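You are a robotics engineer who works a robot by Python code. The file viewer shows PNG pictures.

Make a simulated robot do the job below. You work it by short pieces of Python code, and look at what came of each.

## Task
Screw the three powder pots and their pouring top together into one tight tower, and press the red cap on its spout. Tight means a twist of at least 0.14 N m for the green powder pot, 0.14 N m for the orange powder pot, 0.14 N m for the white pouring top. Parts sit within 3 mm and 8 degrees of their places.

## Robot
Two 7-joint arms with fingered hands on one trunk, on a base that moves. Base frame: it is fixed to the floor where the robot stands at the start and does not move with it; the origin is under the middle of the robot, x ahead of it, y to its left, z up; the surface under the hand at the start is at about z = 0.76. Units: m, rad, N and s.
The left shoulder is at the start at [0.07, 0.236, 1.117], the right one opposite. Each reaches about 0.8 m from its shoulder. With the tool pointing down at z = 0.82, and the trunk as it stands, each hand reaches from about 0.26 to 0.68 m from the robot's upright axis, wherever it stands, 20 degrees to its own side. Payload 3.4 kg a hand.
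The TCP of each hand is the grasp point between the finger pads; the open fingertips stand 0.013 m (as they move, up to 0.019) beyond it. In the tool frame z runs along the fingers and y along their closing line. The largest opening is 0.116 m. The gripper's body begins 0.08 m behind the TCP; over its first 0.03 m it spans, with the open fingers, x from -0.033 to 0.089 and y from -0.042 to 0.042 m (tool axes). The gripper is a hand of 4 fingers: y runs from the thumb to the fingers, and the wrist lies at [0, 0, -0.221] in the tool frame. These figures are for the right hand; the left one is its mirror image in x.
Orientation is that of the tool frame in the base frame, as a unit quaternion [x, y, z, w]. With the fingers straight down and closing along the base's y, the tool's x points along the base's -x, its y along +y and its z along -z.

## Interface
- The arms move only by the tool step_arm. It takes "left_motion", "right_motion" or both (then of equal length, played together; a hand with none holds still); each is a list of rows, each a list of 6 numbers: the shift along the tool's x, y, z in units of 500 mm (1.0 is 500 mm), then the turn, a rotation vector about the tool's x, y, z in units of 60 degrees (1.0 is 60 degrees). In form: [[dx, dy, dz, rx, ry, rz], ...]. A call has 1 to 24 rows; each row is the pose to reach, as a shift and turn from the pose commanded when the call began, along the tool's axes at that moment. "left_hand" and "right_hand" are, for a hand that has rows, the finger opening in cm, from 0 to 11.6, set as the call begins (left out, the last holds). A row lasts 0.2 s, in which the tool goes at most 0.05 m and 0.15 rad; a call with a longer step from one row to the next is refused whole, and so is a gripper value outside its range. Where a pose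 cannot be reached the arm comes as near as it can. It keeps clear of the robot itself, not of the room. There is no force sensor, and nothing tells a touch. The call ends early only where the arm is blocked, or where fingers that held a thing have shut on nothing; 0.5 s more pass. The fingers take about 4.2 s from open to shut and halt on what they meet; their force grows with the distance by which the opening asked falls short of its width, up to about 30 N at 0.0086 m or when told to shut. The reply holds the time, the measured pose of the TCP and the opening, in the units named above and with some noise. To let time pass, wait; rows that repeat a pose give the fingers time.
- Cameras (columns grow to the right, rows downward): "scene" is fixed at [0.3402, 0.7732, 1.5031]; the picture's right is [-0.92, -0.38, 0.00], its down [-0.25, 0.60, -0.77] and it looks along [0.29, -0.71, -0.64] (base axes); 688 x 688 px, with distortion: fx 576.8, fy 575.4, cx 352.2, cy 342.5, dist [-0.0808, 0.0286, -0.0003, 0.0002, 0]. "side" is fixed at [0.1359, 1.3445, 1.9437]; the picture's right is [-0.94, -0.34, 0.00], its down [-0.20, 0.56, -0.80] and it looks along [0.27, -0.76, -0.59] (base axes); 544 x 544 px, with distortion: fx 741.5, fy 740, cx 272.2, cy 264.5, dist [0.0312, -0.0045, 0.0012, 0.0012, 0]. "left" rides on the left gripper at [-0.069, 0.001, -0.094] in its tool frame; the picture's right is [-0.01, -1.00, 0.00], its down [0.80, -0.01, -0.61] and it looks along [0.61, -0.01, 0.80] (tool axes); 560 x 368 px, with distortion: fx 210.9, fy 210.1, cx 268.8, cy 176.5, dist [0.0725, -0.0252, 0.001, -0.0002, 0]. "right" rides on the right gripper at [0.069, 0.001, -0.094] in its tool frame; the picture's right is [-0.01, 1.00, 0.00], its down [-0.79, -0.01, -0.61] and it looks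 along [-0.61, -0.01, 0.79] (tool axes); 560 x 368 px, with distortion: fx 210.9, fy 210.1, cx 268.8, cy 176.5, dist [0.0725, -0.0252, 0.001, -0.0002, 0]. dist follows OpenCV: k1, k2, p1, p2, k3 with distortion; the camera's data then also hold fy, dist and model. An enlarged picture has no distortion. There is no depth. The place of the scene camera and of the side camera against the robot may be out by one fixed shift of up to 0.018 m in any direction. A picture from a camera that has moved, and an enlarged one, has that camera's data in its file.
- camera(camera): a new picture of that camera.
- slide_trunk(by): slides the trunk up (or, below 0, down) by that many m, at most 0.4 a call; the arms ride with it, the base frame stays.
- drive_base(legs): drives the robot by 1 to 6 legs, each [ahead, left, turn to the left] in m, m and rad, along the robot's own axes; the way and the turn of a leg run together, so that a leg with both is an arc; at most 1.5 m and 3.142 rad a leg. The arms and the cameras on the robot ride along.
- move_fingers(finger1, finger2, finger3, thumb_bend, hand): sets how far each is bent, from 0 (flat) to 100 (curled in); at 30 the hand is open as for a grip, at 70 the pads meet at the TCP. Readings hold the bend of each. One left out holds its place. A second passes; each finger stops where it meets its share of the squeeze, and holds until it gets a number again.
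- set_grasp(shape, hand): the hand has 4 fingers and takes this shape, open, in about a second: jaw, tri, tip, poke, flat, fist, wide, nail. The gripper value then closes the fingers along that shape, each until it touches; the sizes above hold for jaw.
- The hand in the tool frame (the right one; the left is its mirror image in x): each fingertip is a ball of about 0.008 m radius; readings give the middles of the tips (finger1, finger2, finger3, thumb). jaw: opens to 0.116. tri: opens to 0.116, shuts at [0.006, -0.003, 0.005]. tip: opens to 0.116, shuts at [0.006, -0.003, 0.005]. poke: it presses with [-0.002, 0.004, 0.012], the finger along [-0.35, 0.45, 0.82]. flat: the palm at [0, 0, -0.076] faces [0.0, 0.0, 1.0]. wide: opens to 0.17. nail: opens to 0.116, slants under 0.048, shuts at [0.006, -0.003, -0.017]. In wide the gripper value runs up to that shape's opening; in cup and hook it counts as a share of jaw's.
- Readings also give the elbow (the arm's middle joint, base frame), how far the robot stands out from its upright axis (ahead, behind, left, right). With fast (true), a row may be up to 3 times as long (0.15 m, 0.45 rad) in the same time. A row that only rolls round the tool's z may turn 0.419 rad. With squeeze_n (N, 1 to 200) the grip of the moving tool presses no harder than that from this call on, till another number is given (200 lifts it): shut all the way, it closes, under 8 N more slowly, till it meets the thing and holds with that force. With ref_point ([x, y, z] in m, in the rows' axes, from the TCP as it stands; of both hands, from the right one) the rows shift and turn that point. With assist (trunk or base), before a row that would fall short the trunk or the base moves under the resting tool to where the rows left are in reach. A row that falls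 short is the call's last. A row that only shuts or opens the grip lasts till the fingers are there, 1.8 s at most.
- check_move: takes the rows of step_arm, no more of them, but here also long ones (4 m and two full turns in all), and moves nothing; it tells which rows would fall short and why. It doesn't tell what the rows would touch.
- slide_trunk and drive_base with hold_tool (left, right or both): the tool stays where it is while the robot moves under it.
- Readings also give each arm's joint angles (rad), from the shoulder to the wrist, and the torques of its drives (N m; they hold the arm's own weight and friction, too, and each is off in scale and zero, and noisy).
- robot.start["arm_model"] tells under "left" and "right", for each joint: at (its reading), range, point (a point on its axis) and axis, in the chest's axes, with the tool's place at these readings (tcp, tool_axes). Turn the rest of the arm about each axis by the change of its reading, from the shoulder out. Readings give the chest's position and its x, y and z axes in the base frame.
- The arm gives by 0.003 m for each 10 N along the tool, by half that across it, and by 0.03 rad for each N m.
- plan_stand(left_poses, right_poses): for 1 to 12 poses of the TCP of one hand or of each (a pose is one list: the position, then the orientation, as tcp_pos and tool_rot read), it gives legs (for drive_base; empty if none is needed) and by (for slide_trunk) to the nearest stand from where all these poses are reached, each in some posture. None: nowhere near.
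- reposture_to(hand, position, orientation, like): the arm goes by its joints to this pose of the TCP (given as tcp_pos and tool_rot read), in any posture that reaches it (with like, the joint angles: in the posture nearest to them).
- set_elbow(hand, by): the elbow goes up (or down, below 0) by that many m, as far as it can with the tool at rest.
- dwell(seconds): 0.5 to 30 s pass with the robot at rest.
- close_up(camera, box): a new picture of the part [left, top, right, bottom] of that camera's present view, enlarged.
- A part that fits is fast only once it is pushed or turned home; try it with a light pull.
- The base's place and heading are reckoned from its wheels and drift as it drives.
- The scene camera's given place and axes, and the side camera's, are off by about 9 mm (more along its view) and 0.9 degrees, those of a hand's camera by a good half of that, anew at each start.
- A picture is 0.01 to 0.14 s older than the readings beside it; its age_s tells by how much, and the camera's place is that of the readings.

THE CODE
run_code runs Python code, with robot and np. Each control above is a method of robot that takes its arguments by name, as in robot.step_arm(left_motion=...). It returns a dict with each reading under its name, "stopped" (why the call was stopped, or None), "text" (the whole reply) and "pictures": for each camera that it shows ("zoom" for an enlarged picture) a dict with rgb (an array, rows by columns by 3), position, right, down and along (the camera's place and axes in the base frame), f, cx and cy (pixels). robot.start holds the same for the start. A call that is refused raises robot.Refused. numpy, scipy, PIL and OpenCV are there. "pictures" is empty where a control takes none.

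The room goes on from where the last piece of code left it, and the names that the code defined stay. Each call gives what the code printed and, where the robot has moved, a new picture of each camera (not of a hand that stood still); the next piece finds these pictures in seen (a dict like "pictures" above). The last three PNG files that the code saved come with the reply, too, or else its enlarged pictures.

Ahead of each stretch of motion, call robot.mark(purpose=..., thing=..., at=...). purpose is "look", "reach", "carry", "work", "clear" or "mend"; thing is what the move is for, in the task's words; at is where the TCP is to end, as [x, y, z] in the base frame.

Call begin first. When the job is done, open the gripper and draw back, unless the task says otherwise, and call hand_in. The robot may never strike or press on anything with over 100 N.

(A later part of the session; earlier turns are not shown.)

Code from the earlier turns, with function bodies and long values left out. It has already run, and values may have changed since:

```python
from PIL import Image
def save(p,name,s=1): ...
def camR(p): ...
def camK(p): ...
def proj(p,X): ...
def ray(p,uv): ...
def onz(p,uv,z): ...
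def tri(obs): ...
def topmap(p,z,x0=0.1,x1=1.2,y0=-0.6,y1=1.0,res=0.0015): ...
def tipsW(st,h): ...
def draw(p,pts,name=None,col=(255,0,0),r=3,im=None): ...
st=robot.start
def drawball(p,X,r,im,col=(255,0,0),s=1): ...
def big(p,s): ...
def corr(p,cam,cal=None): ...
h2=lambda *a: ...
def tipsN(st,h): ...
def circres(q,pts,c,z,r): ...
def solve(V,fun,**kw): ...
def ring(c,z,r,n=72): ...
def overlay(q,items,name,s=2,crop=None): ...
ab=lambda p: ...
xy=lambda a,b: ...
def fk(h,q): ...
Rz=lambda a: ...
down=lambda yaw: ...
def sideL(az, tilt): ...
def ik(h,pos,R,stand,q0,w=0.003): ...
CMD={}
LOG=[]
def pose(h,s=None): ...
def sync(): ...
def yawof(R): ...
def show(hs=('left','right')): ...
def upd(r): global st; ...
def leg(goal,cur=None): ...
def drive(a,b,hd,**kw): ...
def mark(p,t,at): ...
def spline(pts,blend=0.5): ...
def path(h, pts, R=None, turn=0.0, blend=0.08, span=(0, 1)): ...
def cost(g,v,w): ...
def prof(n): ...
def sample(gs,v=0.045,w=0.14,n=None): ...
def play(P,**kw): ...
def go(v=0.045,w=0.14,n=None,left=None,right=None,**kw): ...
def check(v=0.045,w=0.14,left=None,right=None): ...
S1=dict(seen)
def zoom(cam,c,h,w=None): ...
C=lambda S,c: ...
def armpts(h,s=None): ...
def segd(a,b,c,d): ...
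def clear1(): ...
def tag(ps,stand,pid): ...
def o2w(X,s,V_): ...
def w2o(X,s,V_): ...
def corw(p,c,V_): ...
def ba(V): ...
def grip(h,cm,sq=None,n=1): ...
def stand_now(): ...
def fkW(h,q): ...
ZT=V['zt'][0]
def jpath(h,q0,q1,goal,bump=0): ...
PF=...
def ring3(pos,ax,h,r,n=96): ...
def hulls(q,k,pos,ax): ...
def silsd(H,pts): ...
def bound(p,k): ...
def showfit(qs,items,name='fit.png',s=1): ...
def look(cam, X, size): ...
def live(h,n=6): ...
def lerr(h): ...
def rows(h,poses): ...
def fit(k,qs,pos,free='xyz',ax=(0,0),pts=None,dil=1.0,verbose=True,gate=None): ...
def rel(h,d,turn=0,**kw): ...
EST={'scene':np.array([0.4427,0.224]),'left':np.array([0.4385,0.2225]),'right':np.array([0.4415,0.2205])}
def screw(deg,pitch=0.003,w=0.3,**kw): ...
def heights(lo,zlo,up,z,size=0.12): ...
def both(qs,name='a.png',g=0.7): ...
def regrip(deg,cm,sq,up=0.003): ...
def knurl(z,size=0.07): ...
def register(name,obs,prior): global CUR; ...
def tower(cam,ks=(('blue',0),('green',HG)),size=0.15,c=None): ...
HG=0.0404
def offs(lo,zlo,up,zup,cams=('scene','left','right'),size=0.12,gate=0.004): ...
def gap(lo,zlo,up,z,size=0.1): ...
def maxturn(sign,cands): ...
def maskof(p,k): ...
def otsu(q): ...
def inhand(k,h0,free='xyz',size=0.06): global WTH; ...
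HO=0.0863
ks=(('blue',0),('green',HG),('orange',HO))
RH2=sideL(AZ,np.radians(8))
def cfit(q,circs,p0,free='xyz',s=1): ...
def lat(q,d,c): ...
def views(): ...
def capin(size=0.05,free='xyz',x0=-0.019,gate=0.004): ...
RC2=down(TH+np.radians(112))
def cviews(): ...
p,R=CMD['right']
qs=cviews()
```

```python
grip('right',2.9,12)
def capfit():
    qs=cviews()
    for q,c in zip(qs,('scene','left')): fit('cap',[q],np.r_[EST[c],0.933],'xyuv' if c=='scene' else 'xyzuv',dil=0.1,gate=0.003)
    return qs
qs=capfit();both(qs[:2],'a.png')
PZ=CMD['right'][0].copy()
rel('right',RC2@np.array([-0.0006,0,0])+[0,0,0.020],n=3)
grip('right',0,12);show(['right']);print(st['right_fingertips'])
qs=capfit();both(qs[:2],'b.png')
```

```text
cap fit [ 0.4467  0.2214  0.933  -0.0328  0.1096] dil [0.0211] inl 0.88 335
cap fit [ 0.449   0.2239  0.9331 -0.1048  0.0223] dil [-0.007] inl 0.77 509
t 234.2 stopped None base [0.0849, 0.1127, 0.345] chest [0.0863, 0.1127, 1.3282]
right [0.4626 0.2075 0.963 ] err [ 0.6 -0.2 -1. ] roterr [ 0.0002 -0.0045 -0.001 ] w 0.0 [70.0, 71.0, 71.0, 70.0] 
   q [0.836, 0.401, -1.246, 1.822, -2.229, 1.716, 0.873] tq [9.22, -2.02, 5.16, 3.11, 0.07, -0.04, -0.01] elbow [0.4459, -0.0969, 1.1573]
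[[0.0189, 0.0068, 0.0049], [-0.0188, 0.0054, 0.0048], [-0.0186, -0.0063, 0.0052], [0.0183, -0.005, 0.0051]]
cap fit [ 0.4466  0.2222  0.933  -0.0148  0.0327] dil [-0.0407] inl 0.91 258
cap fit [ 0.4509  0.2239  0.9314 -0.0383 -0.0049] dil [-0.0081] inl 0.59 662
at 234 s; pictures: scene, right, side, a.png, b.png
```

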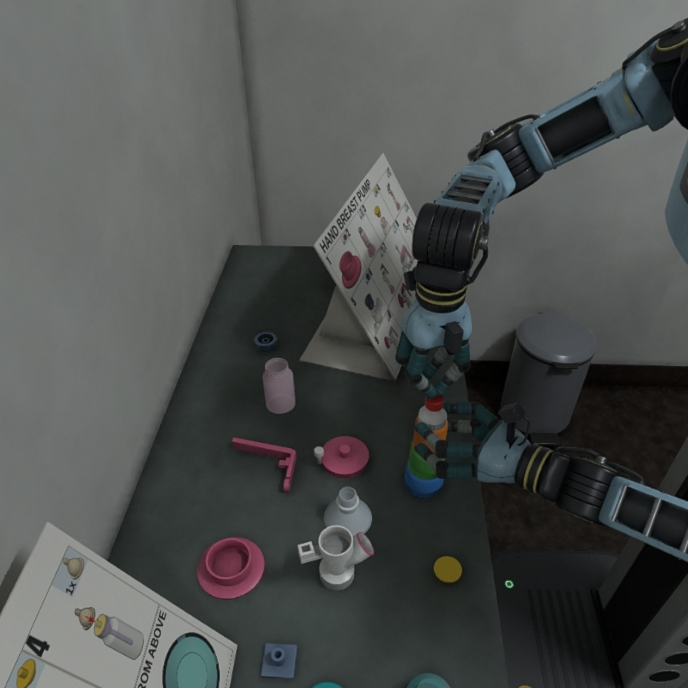

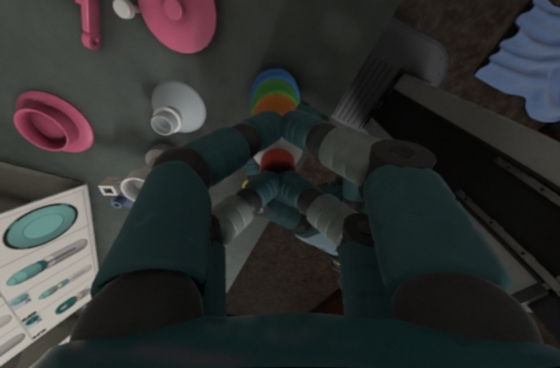

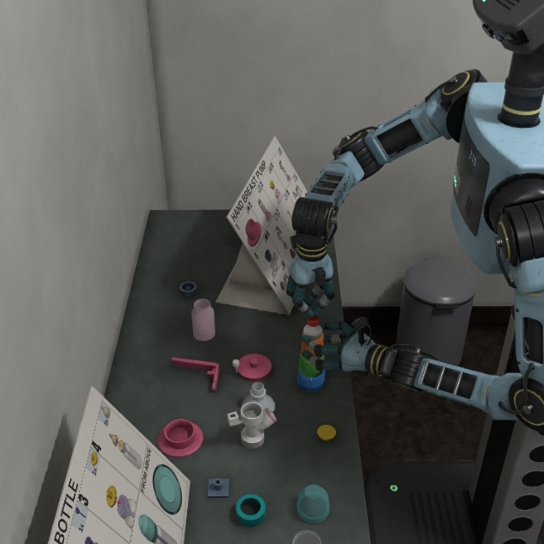

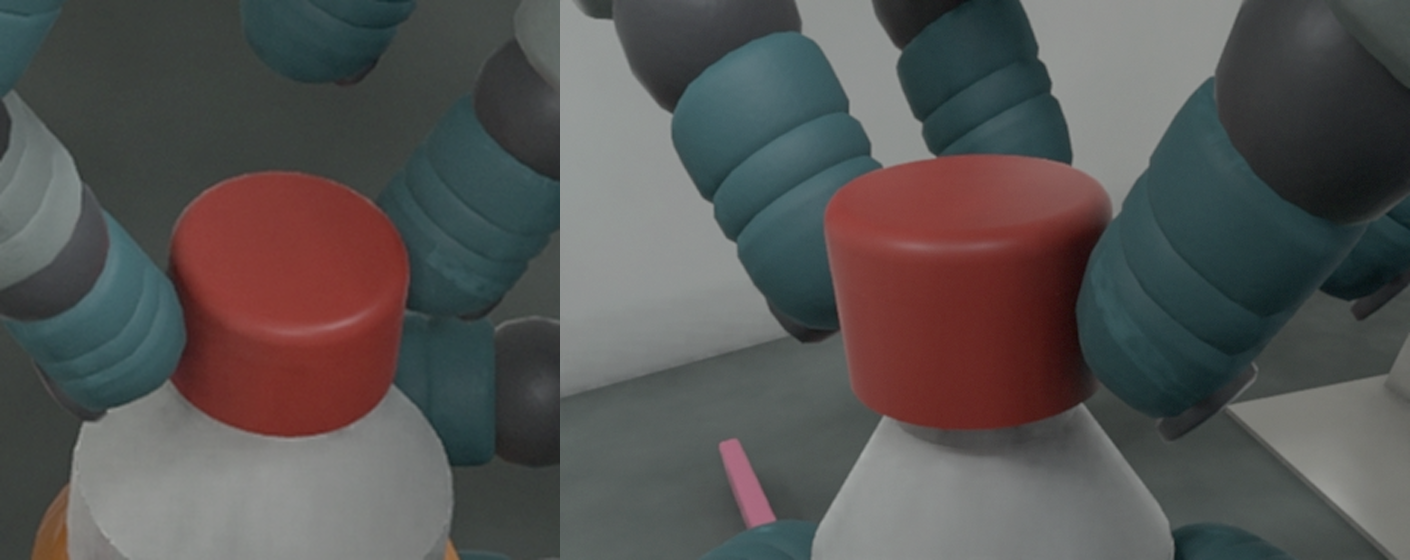

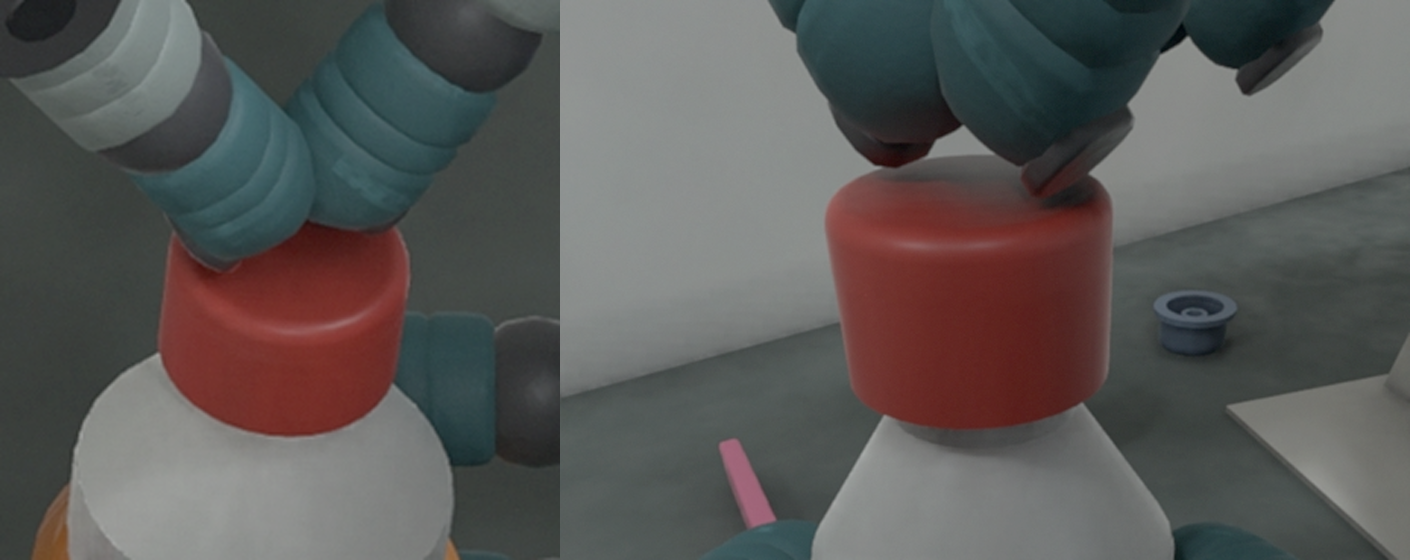

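```python
def force(h,ref):
    P=armpts(h);x,R,Pp,A=fk(h,st[h+'_joint angles']);A=A@np.array(st['chest axes'])
    J=np.array([np.cross(A[i],P[7]-P[i])[2] for i in range(7)]);d=np.array(st[h+'_joint torques'])-ref
    return J@d/(J@J)
ref=np.mean([l['right_joint torques'] for l in LOG[-2:]],0)
rel('right',[0,0,-0.008],n=6);show(['right']);print(st['right_fingertips'],force('right',ref))
qs=capfit();both(qs[:2],'b.png')
```

```text
t 235.8 stopped None base [0.0849, 0.1127, 0.345] chest [0.0854, 0.1118, 1.3274]
right [0.463  0.2093 0.9598] err [1.  1.6 3.8] roterr [ 0.0065 -0.0051 -0.001 ] w 0.0 [71.0, 71.0, 71.0, 70.0] 
   q [0.833, 0.401, -1.246, 1.815, -2.231, 1.702, 0.866] tq [5.63, -1.3, 1.47, 0.73, 0.06, -0.42, -0.03] elbow [0.4463, -0.099, 1.1585]
[[0.0189, 0.0068, 0.0049], [-0.0189, 0.0076, 0.004], [-0.0189, -0.0057, 0.0048], [0.0181, -0.0052, 0.0041]] -12.493361182352045
cap fit [ 0.4464  0.2226  0.933  -0.0152  0.0279] dil [-0.0423] inl 0.91 253
cap fit [ 0.4511  0.224   0.9324 -0.1679  0.0128] dil [-0.0054] inl 0.52 662
at 236 s; pictures: scene, side, b.png
```

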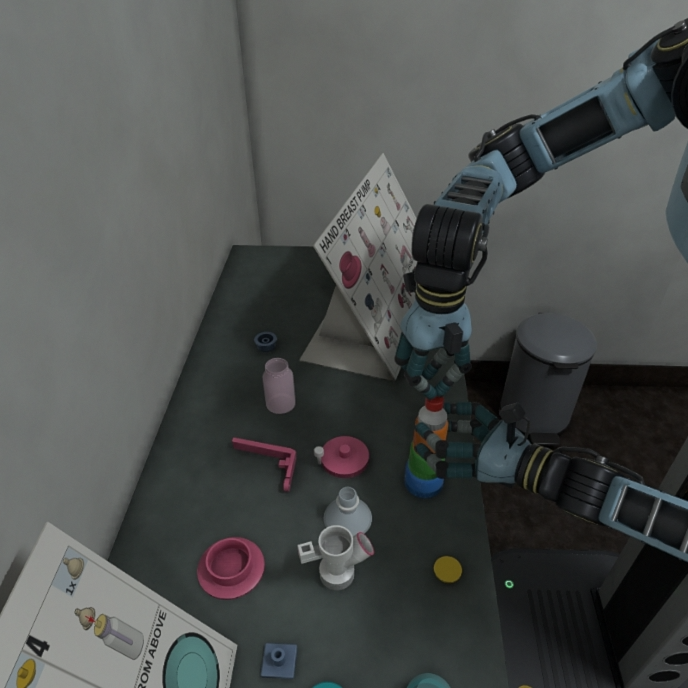

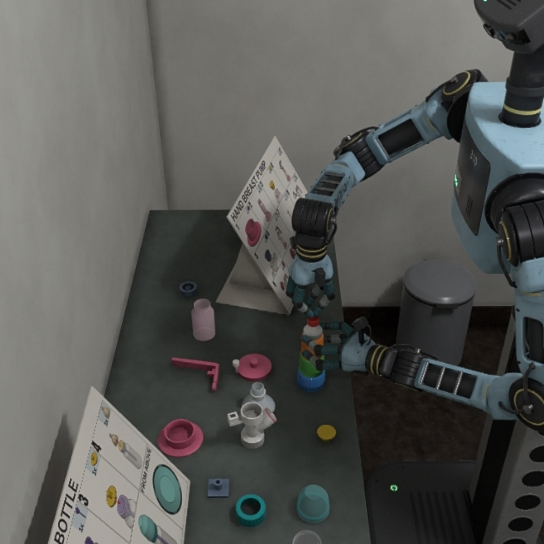

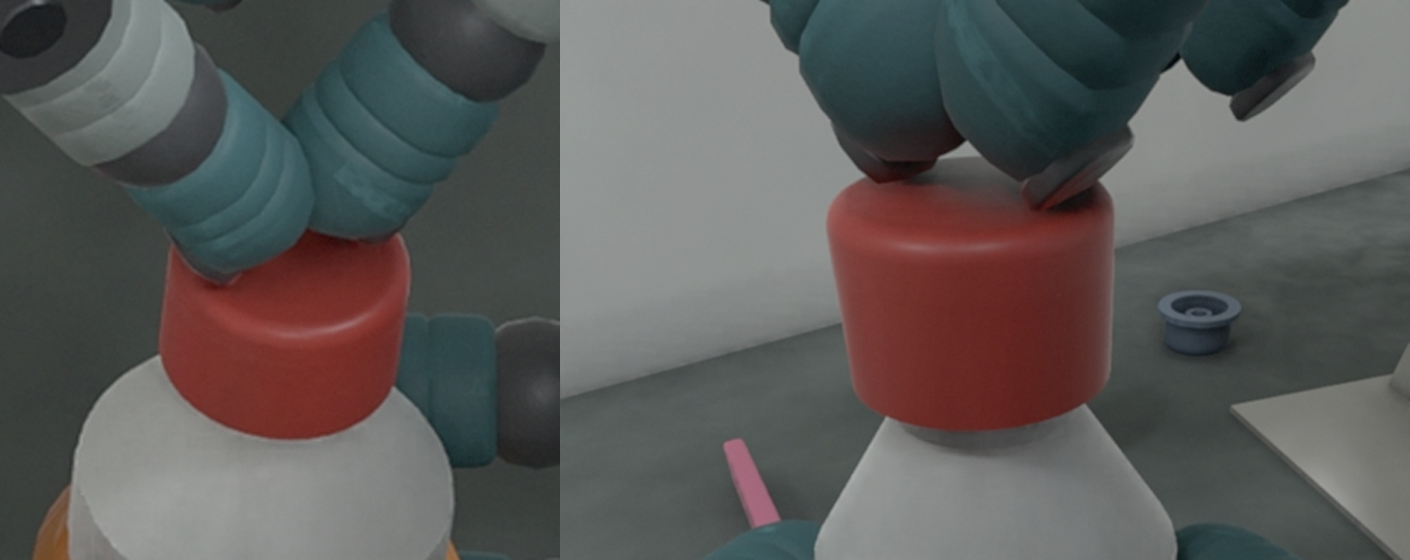

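```python
rel('right',[0,0,-0.004],n=3);print(pose('right')[0],force('right',ref))
qs=capfit();both(qs[:2],'a.png')
p=CMD['right'][0]
rel('right',[0,0,0.0125],n=3)
grip('right',3.2,8);print(st['right_gripper_width'])
assert st['right_gripper_width']>0.029
go(right=path('right',[np.r_[p[:2],0.9455]]),n=3)
grip('right',1.8,8);show(['right']);print(st['right_fingertips'])
ref=np.mean([l['right_joint torques'] for l in LOG[-3:]],0)
qs0=cviews()
rel('right',[0,0,0.0015],n=2);print(pose('right')[0],force('right',ref))
qs=cviews();both([qs0[1],qs[1]],'b.png')
```

```text
[0.4619 0.2093 0.9613] -19.144742724183804
cap fit [ 0.4464  0.2227  0.933  -0.0132  0.0286] dil [-0.037] inl 0.91 252
cap fit [ 0.451   0.2242  0.9322 -0.1493  0.0076] dil [-0.0081] inl 0.54 612
0.0312
t 241.2 stopped None base [0.0849, 0.1127, 0.345] chest [0.086, 0.1135, 1.3268]
right [0.4631 0.209  0.9444] err [ 1.1  1.3 -1.1] roterr [ 0.0037 -0.0016 -0.001 ] w 0.0177 [64.0, 62.0, 63.0, 64.0] 
   q [0.819, 0.4, -1.267, 1.785, -2.25, 1.669, 0.855] tq [9.34, -2.04, 5.07, 3.1, 0.08, -0.12, 0.0] elbow [0.4461, -0.097, 1.1523]
[[0.019, 0.0178, 0.0051], [-0.0183, 0.0191, 0.0049], [-0.0194, -0.0195, 0.0047], [0.0175, -0.0161, 0.005]]
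[0.462  0.209  0.9455] 2.15449318532313
at 242 s; pictures: scene, right, side, a.png, b.png
```

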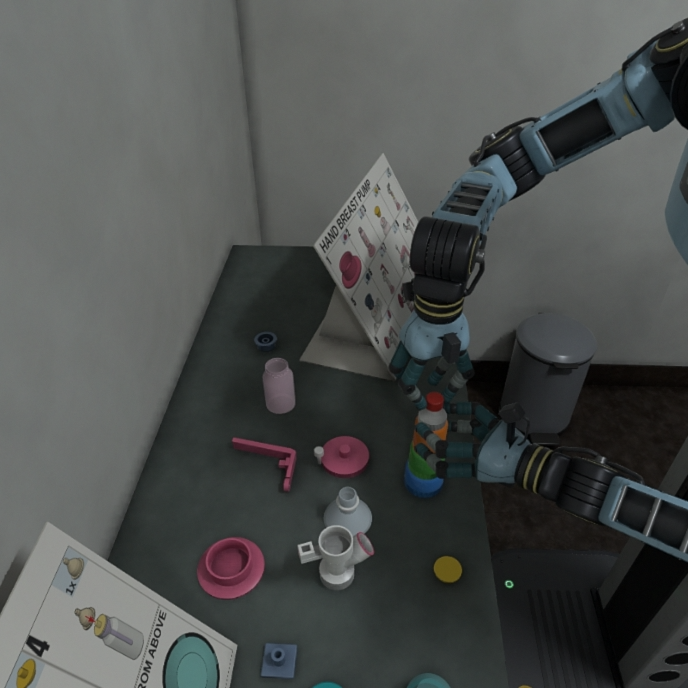

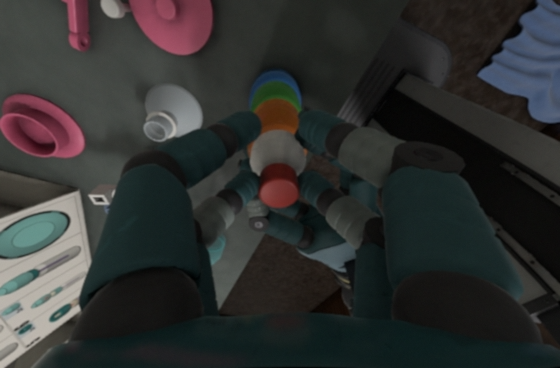

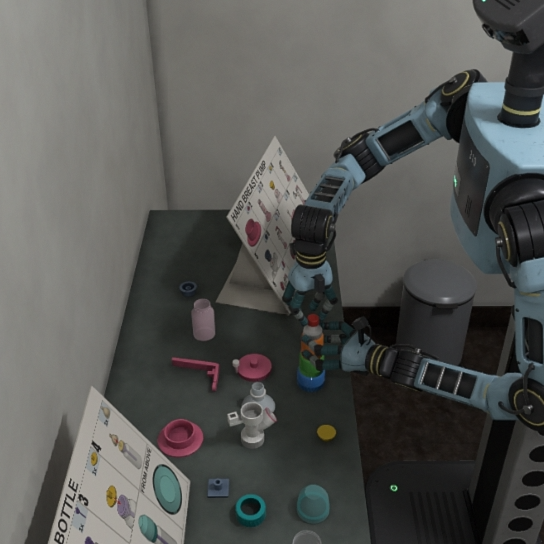

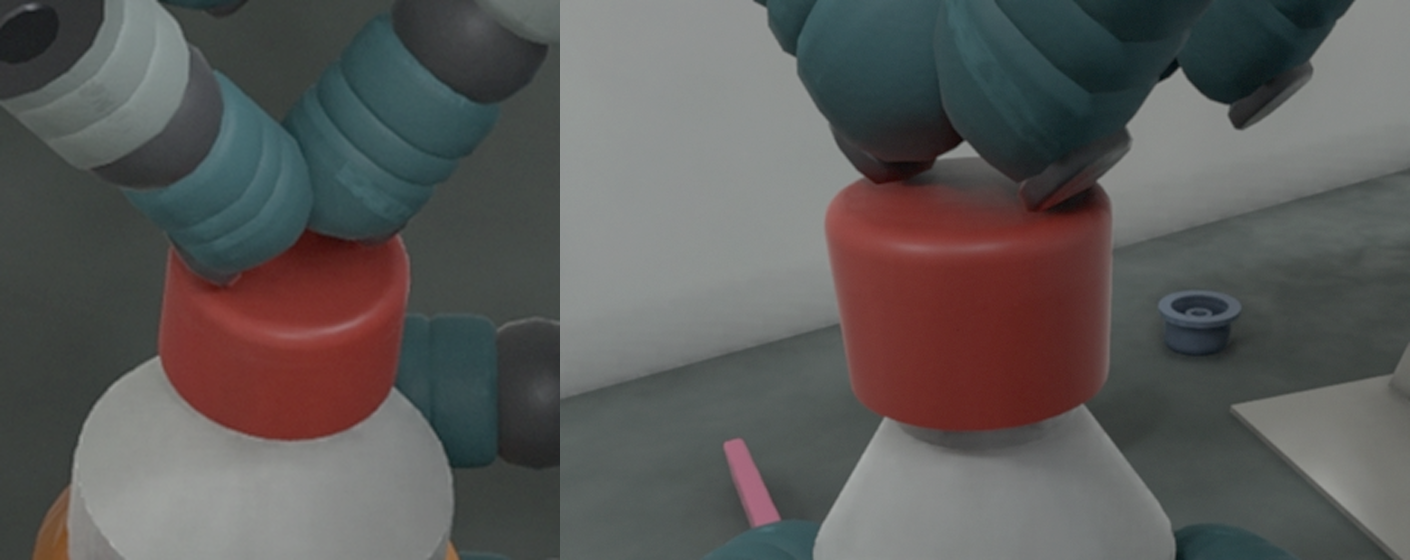

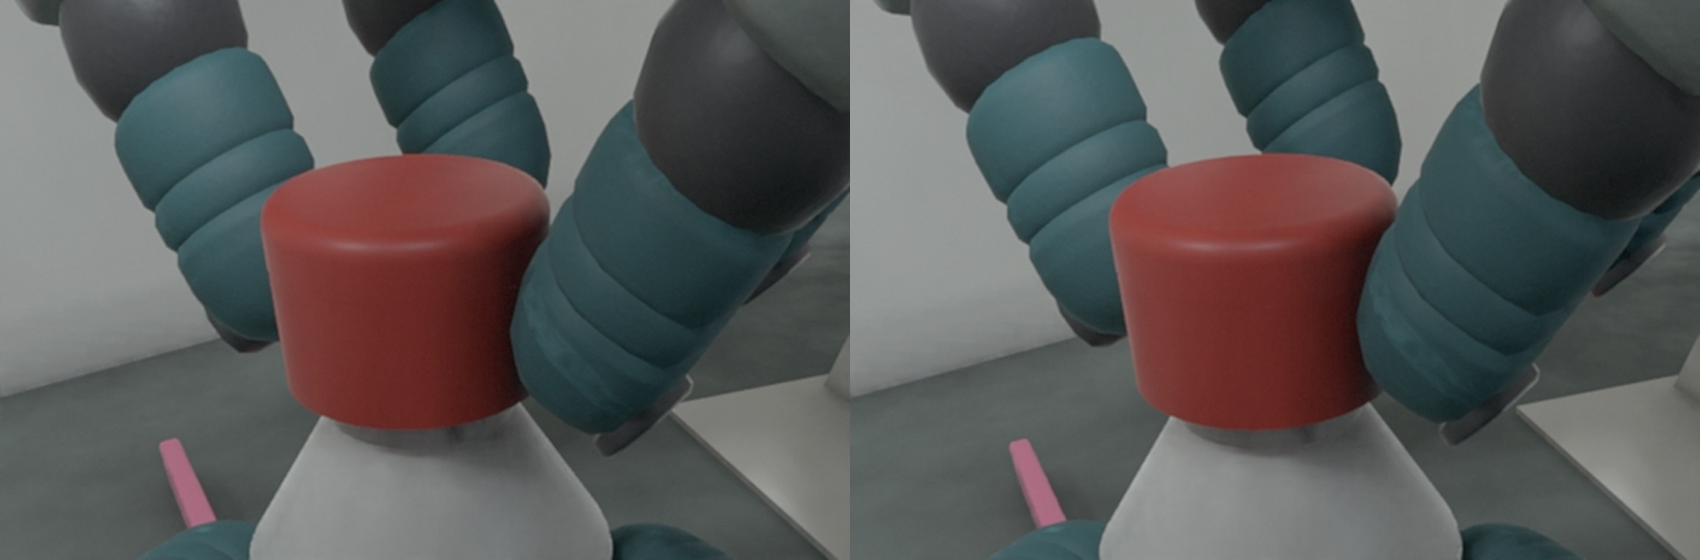

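```python
p=CMD['right'][0];endR=np.r_[xy(0.47,-0.08),1.05];pl=CMD['left'][0]
mark('clear','red cap',endR)
grip('right',4.6);print(st['right_gripper_width'])
P=sample({'right':path('right',[np.r_[p[:2],1.01],endR],blend=0.035)},n=15)
P['left']=[CMD['left']]*8+sample({'left':path('left',[pl-0.06*RH2[:,2],pl-0.14*np.r_[RH2[:2,2],0]+[0,0,0.04]],R=RH2)},n=7)['left']
assert st['right_gripper_width']>0.03
play(P,left_hand=11.6);show()
q,r=tower('scene',ks,0.24);c=np.mean([x[:2] for x in r],0)
for k,h in(('green',HG),('orange',HO),('cap',0.172)): y=fit(k,[q],np.r_[c,ZT+h],'z',gate=0.004)
fit('cap',[look('scene',np.r_[c,0.94],0.08)],np.r_[c,y[2]],'xyuv',gate=0.003)
both([q,look('left',np.r_[0.448,0.223,0.86],0.26)],g=0.8)
now=robot.camera(camera='scene')['pictures']['scene']['rgb']
Image.fromarray(np.concatenate([S1['scene']['rgb'][150:,:500],now[150:,:500]],1).astype('uint8')).save('b.png')
```

```text
0.0455
t 246.7 stopped None base [0.0849, 0.1127, 0.345] chest [0.0855, 0.1131, 1.3262]
left [0.3104 0.2573 0.929 ] err [ 0.3  0.7 -0.7] roterr [ 0.0012  0.0002 -0.0039] w 0.1151 [30.0, 30.0, 30.0, 31.0] 
   q [-0.613, 0.73, -0.813, 1.953, -2.283, -0.569, -2.328] tq [-1.31, 2.29, 0.19, 5.57, -0.46, -0.72, 0.09] elbow [-0.0852, 0.4804, 1.1356]
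right [0.4686 0.0858 1.049 ] err [-0.6  1.  -1. ] roterr [ 0.0037 -0.0016 -0.001 ] w 0.0455 [54.0, 54.0, 54.0, 54.0] 
   q [0.953, 0.89, -1.138, 2.264, -1.908, 1.751, 0.873] tq [8.76, 0.2, 5.19, 1.32, 0.07, -0.02, 0.0] elbow [0.4521, -0.2142, 1.2256]
blue fit [0.4472 0.2219 0.7609 0.     0.    ] dil [-0.5598] inl 0.81 452
green fit [0.4473 0.2213 0.8013 0.     0.    ] dil [-0.3416] inl 0.77 443
orange fit [0.4472 0.2214 0.8472 0.     0.    ] dil [0.4374] inl 0.81 118
green fit [0.4473 0.2215 0.8016 0.     0.    ] dil [-0.3228] inl 0.83 408
orange fit [0.4473 0.2215 0.8473 0.     0.    ] dil [0.4175] inl 0.86 110
cap fit [0.4473 0.2215 0.9331 0.     0.    ] dil [0.3498] inl 0.98 235
cap fit [ 0.4474  0.221   0.9331 -0.0189  0.09  ] dil [0.2272] inl 1.0 342
at 247 s; pictures: scene, right, left, side, a.png, b.png
```

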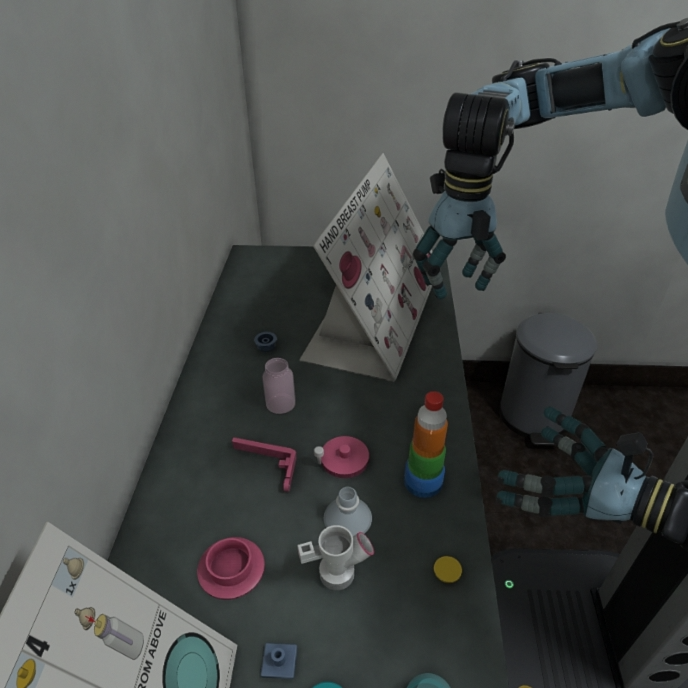

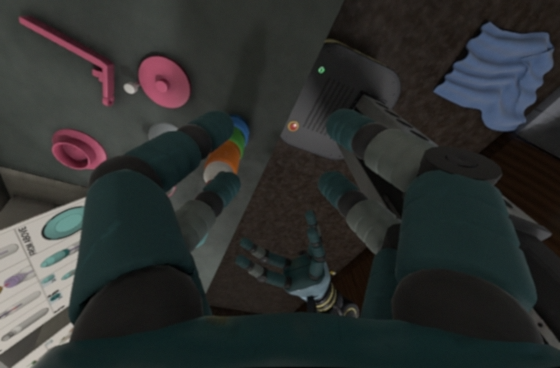

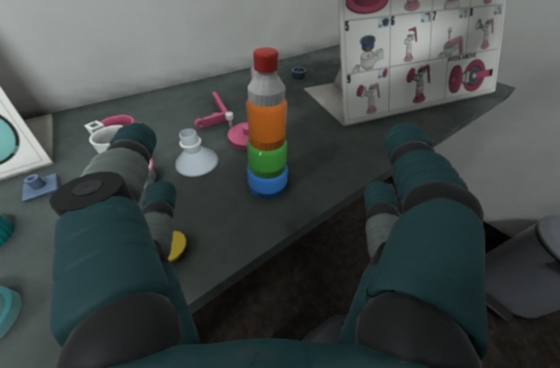

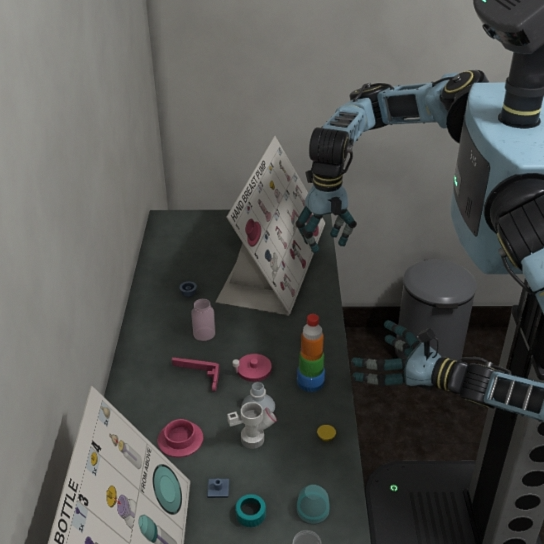

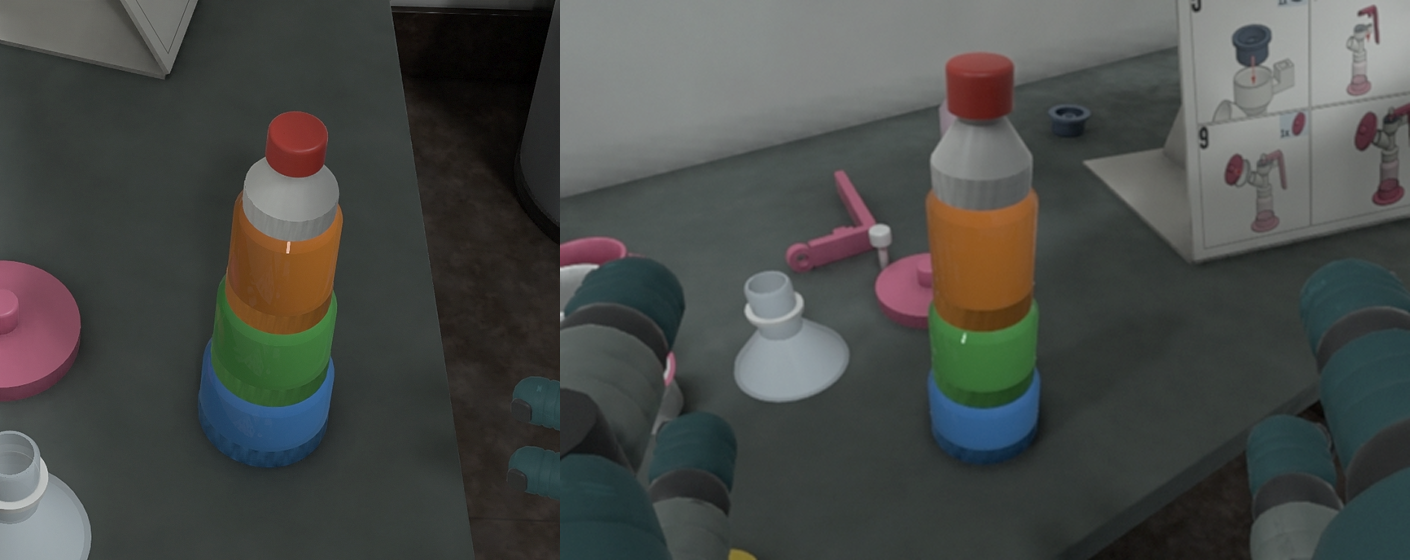

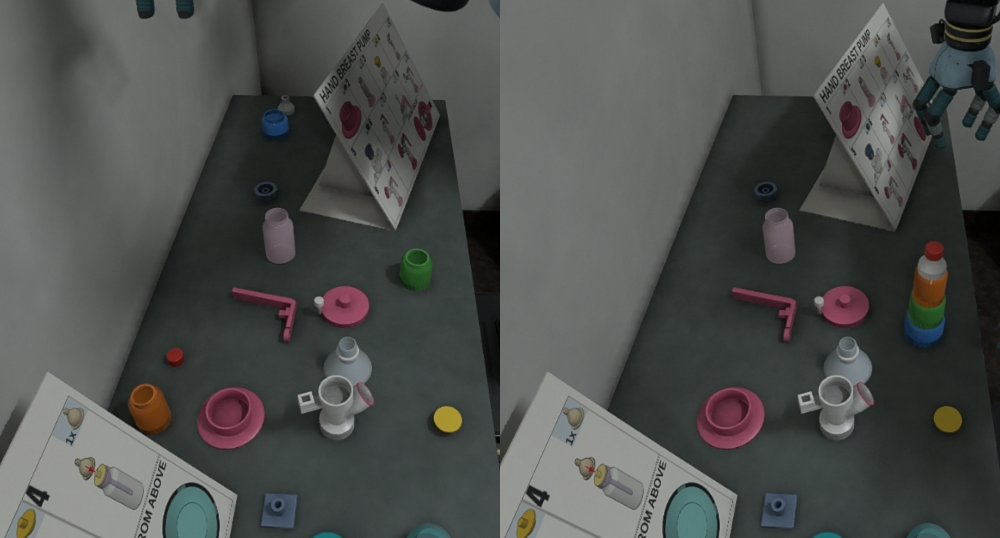

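```python
q=look('left',np.r_[0.448,0.223,0.928],0.07)
y=fit('cap',[q],np.r_[0.448,0.223,0.933],'xyz',dil=0.1,gate=0.005);fit('cap',[q],y[:3],'xyzv',dil=0.1,gate=0.002)
showfit([q],[('cap',y)],'a.png',2)
```

```text
cap fit [0.4383 0.2265 0.937  0.     0.    ] dil [0.0021] inl 0.64 445
cap fit [0.4377 0.2265 0.9372 0.     0.0076] dil [-0.0001] inl 0.76 373
at 247 s; pictures: a.png
```

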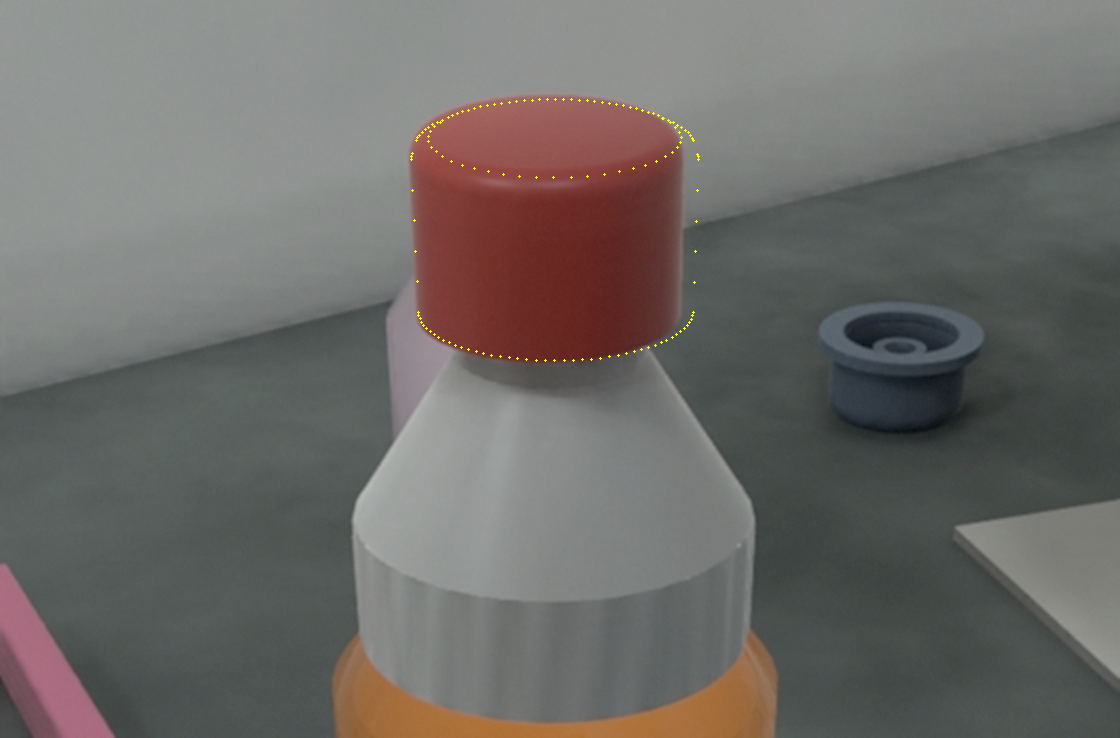

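Request:
hand_in()

```text
Handed in.
```

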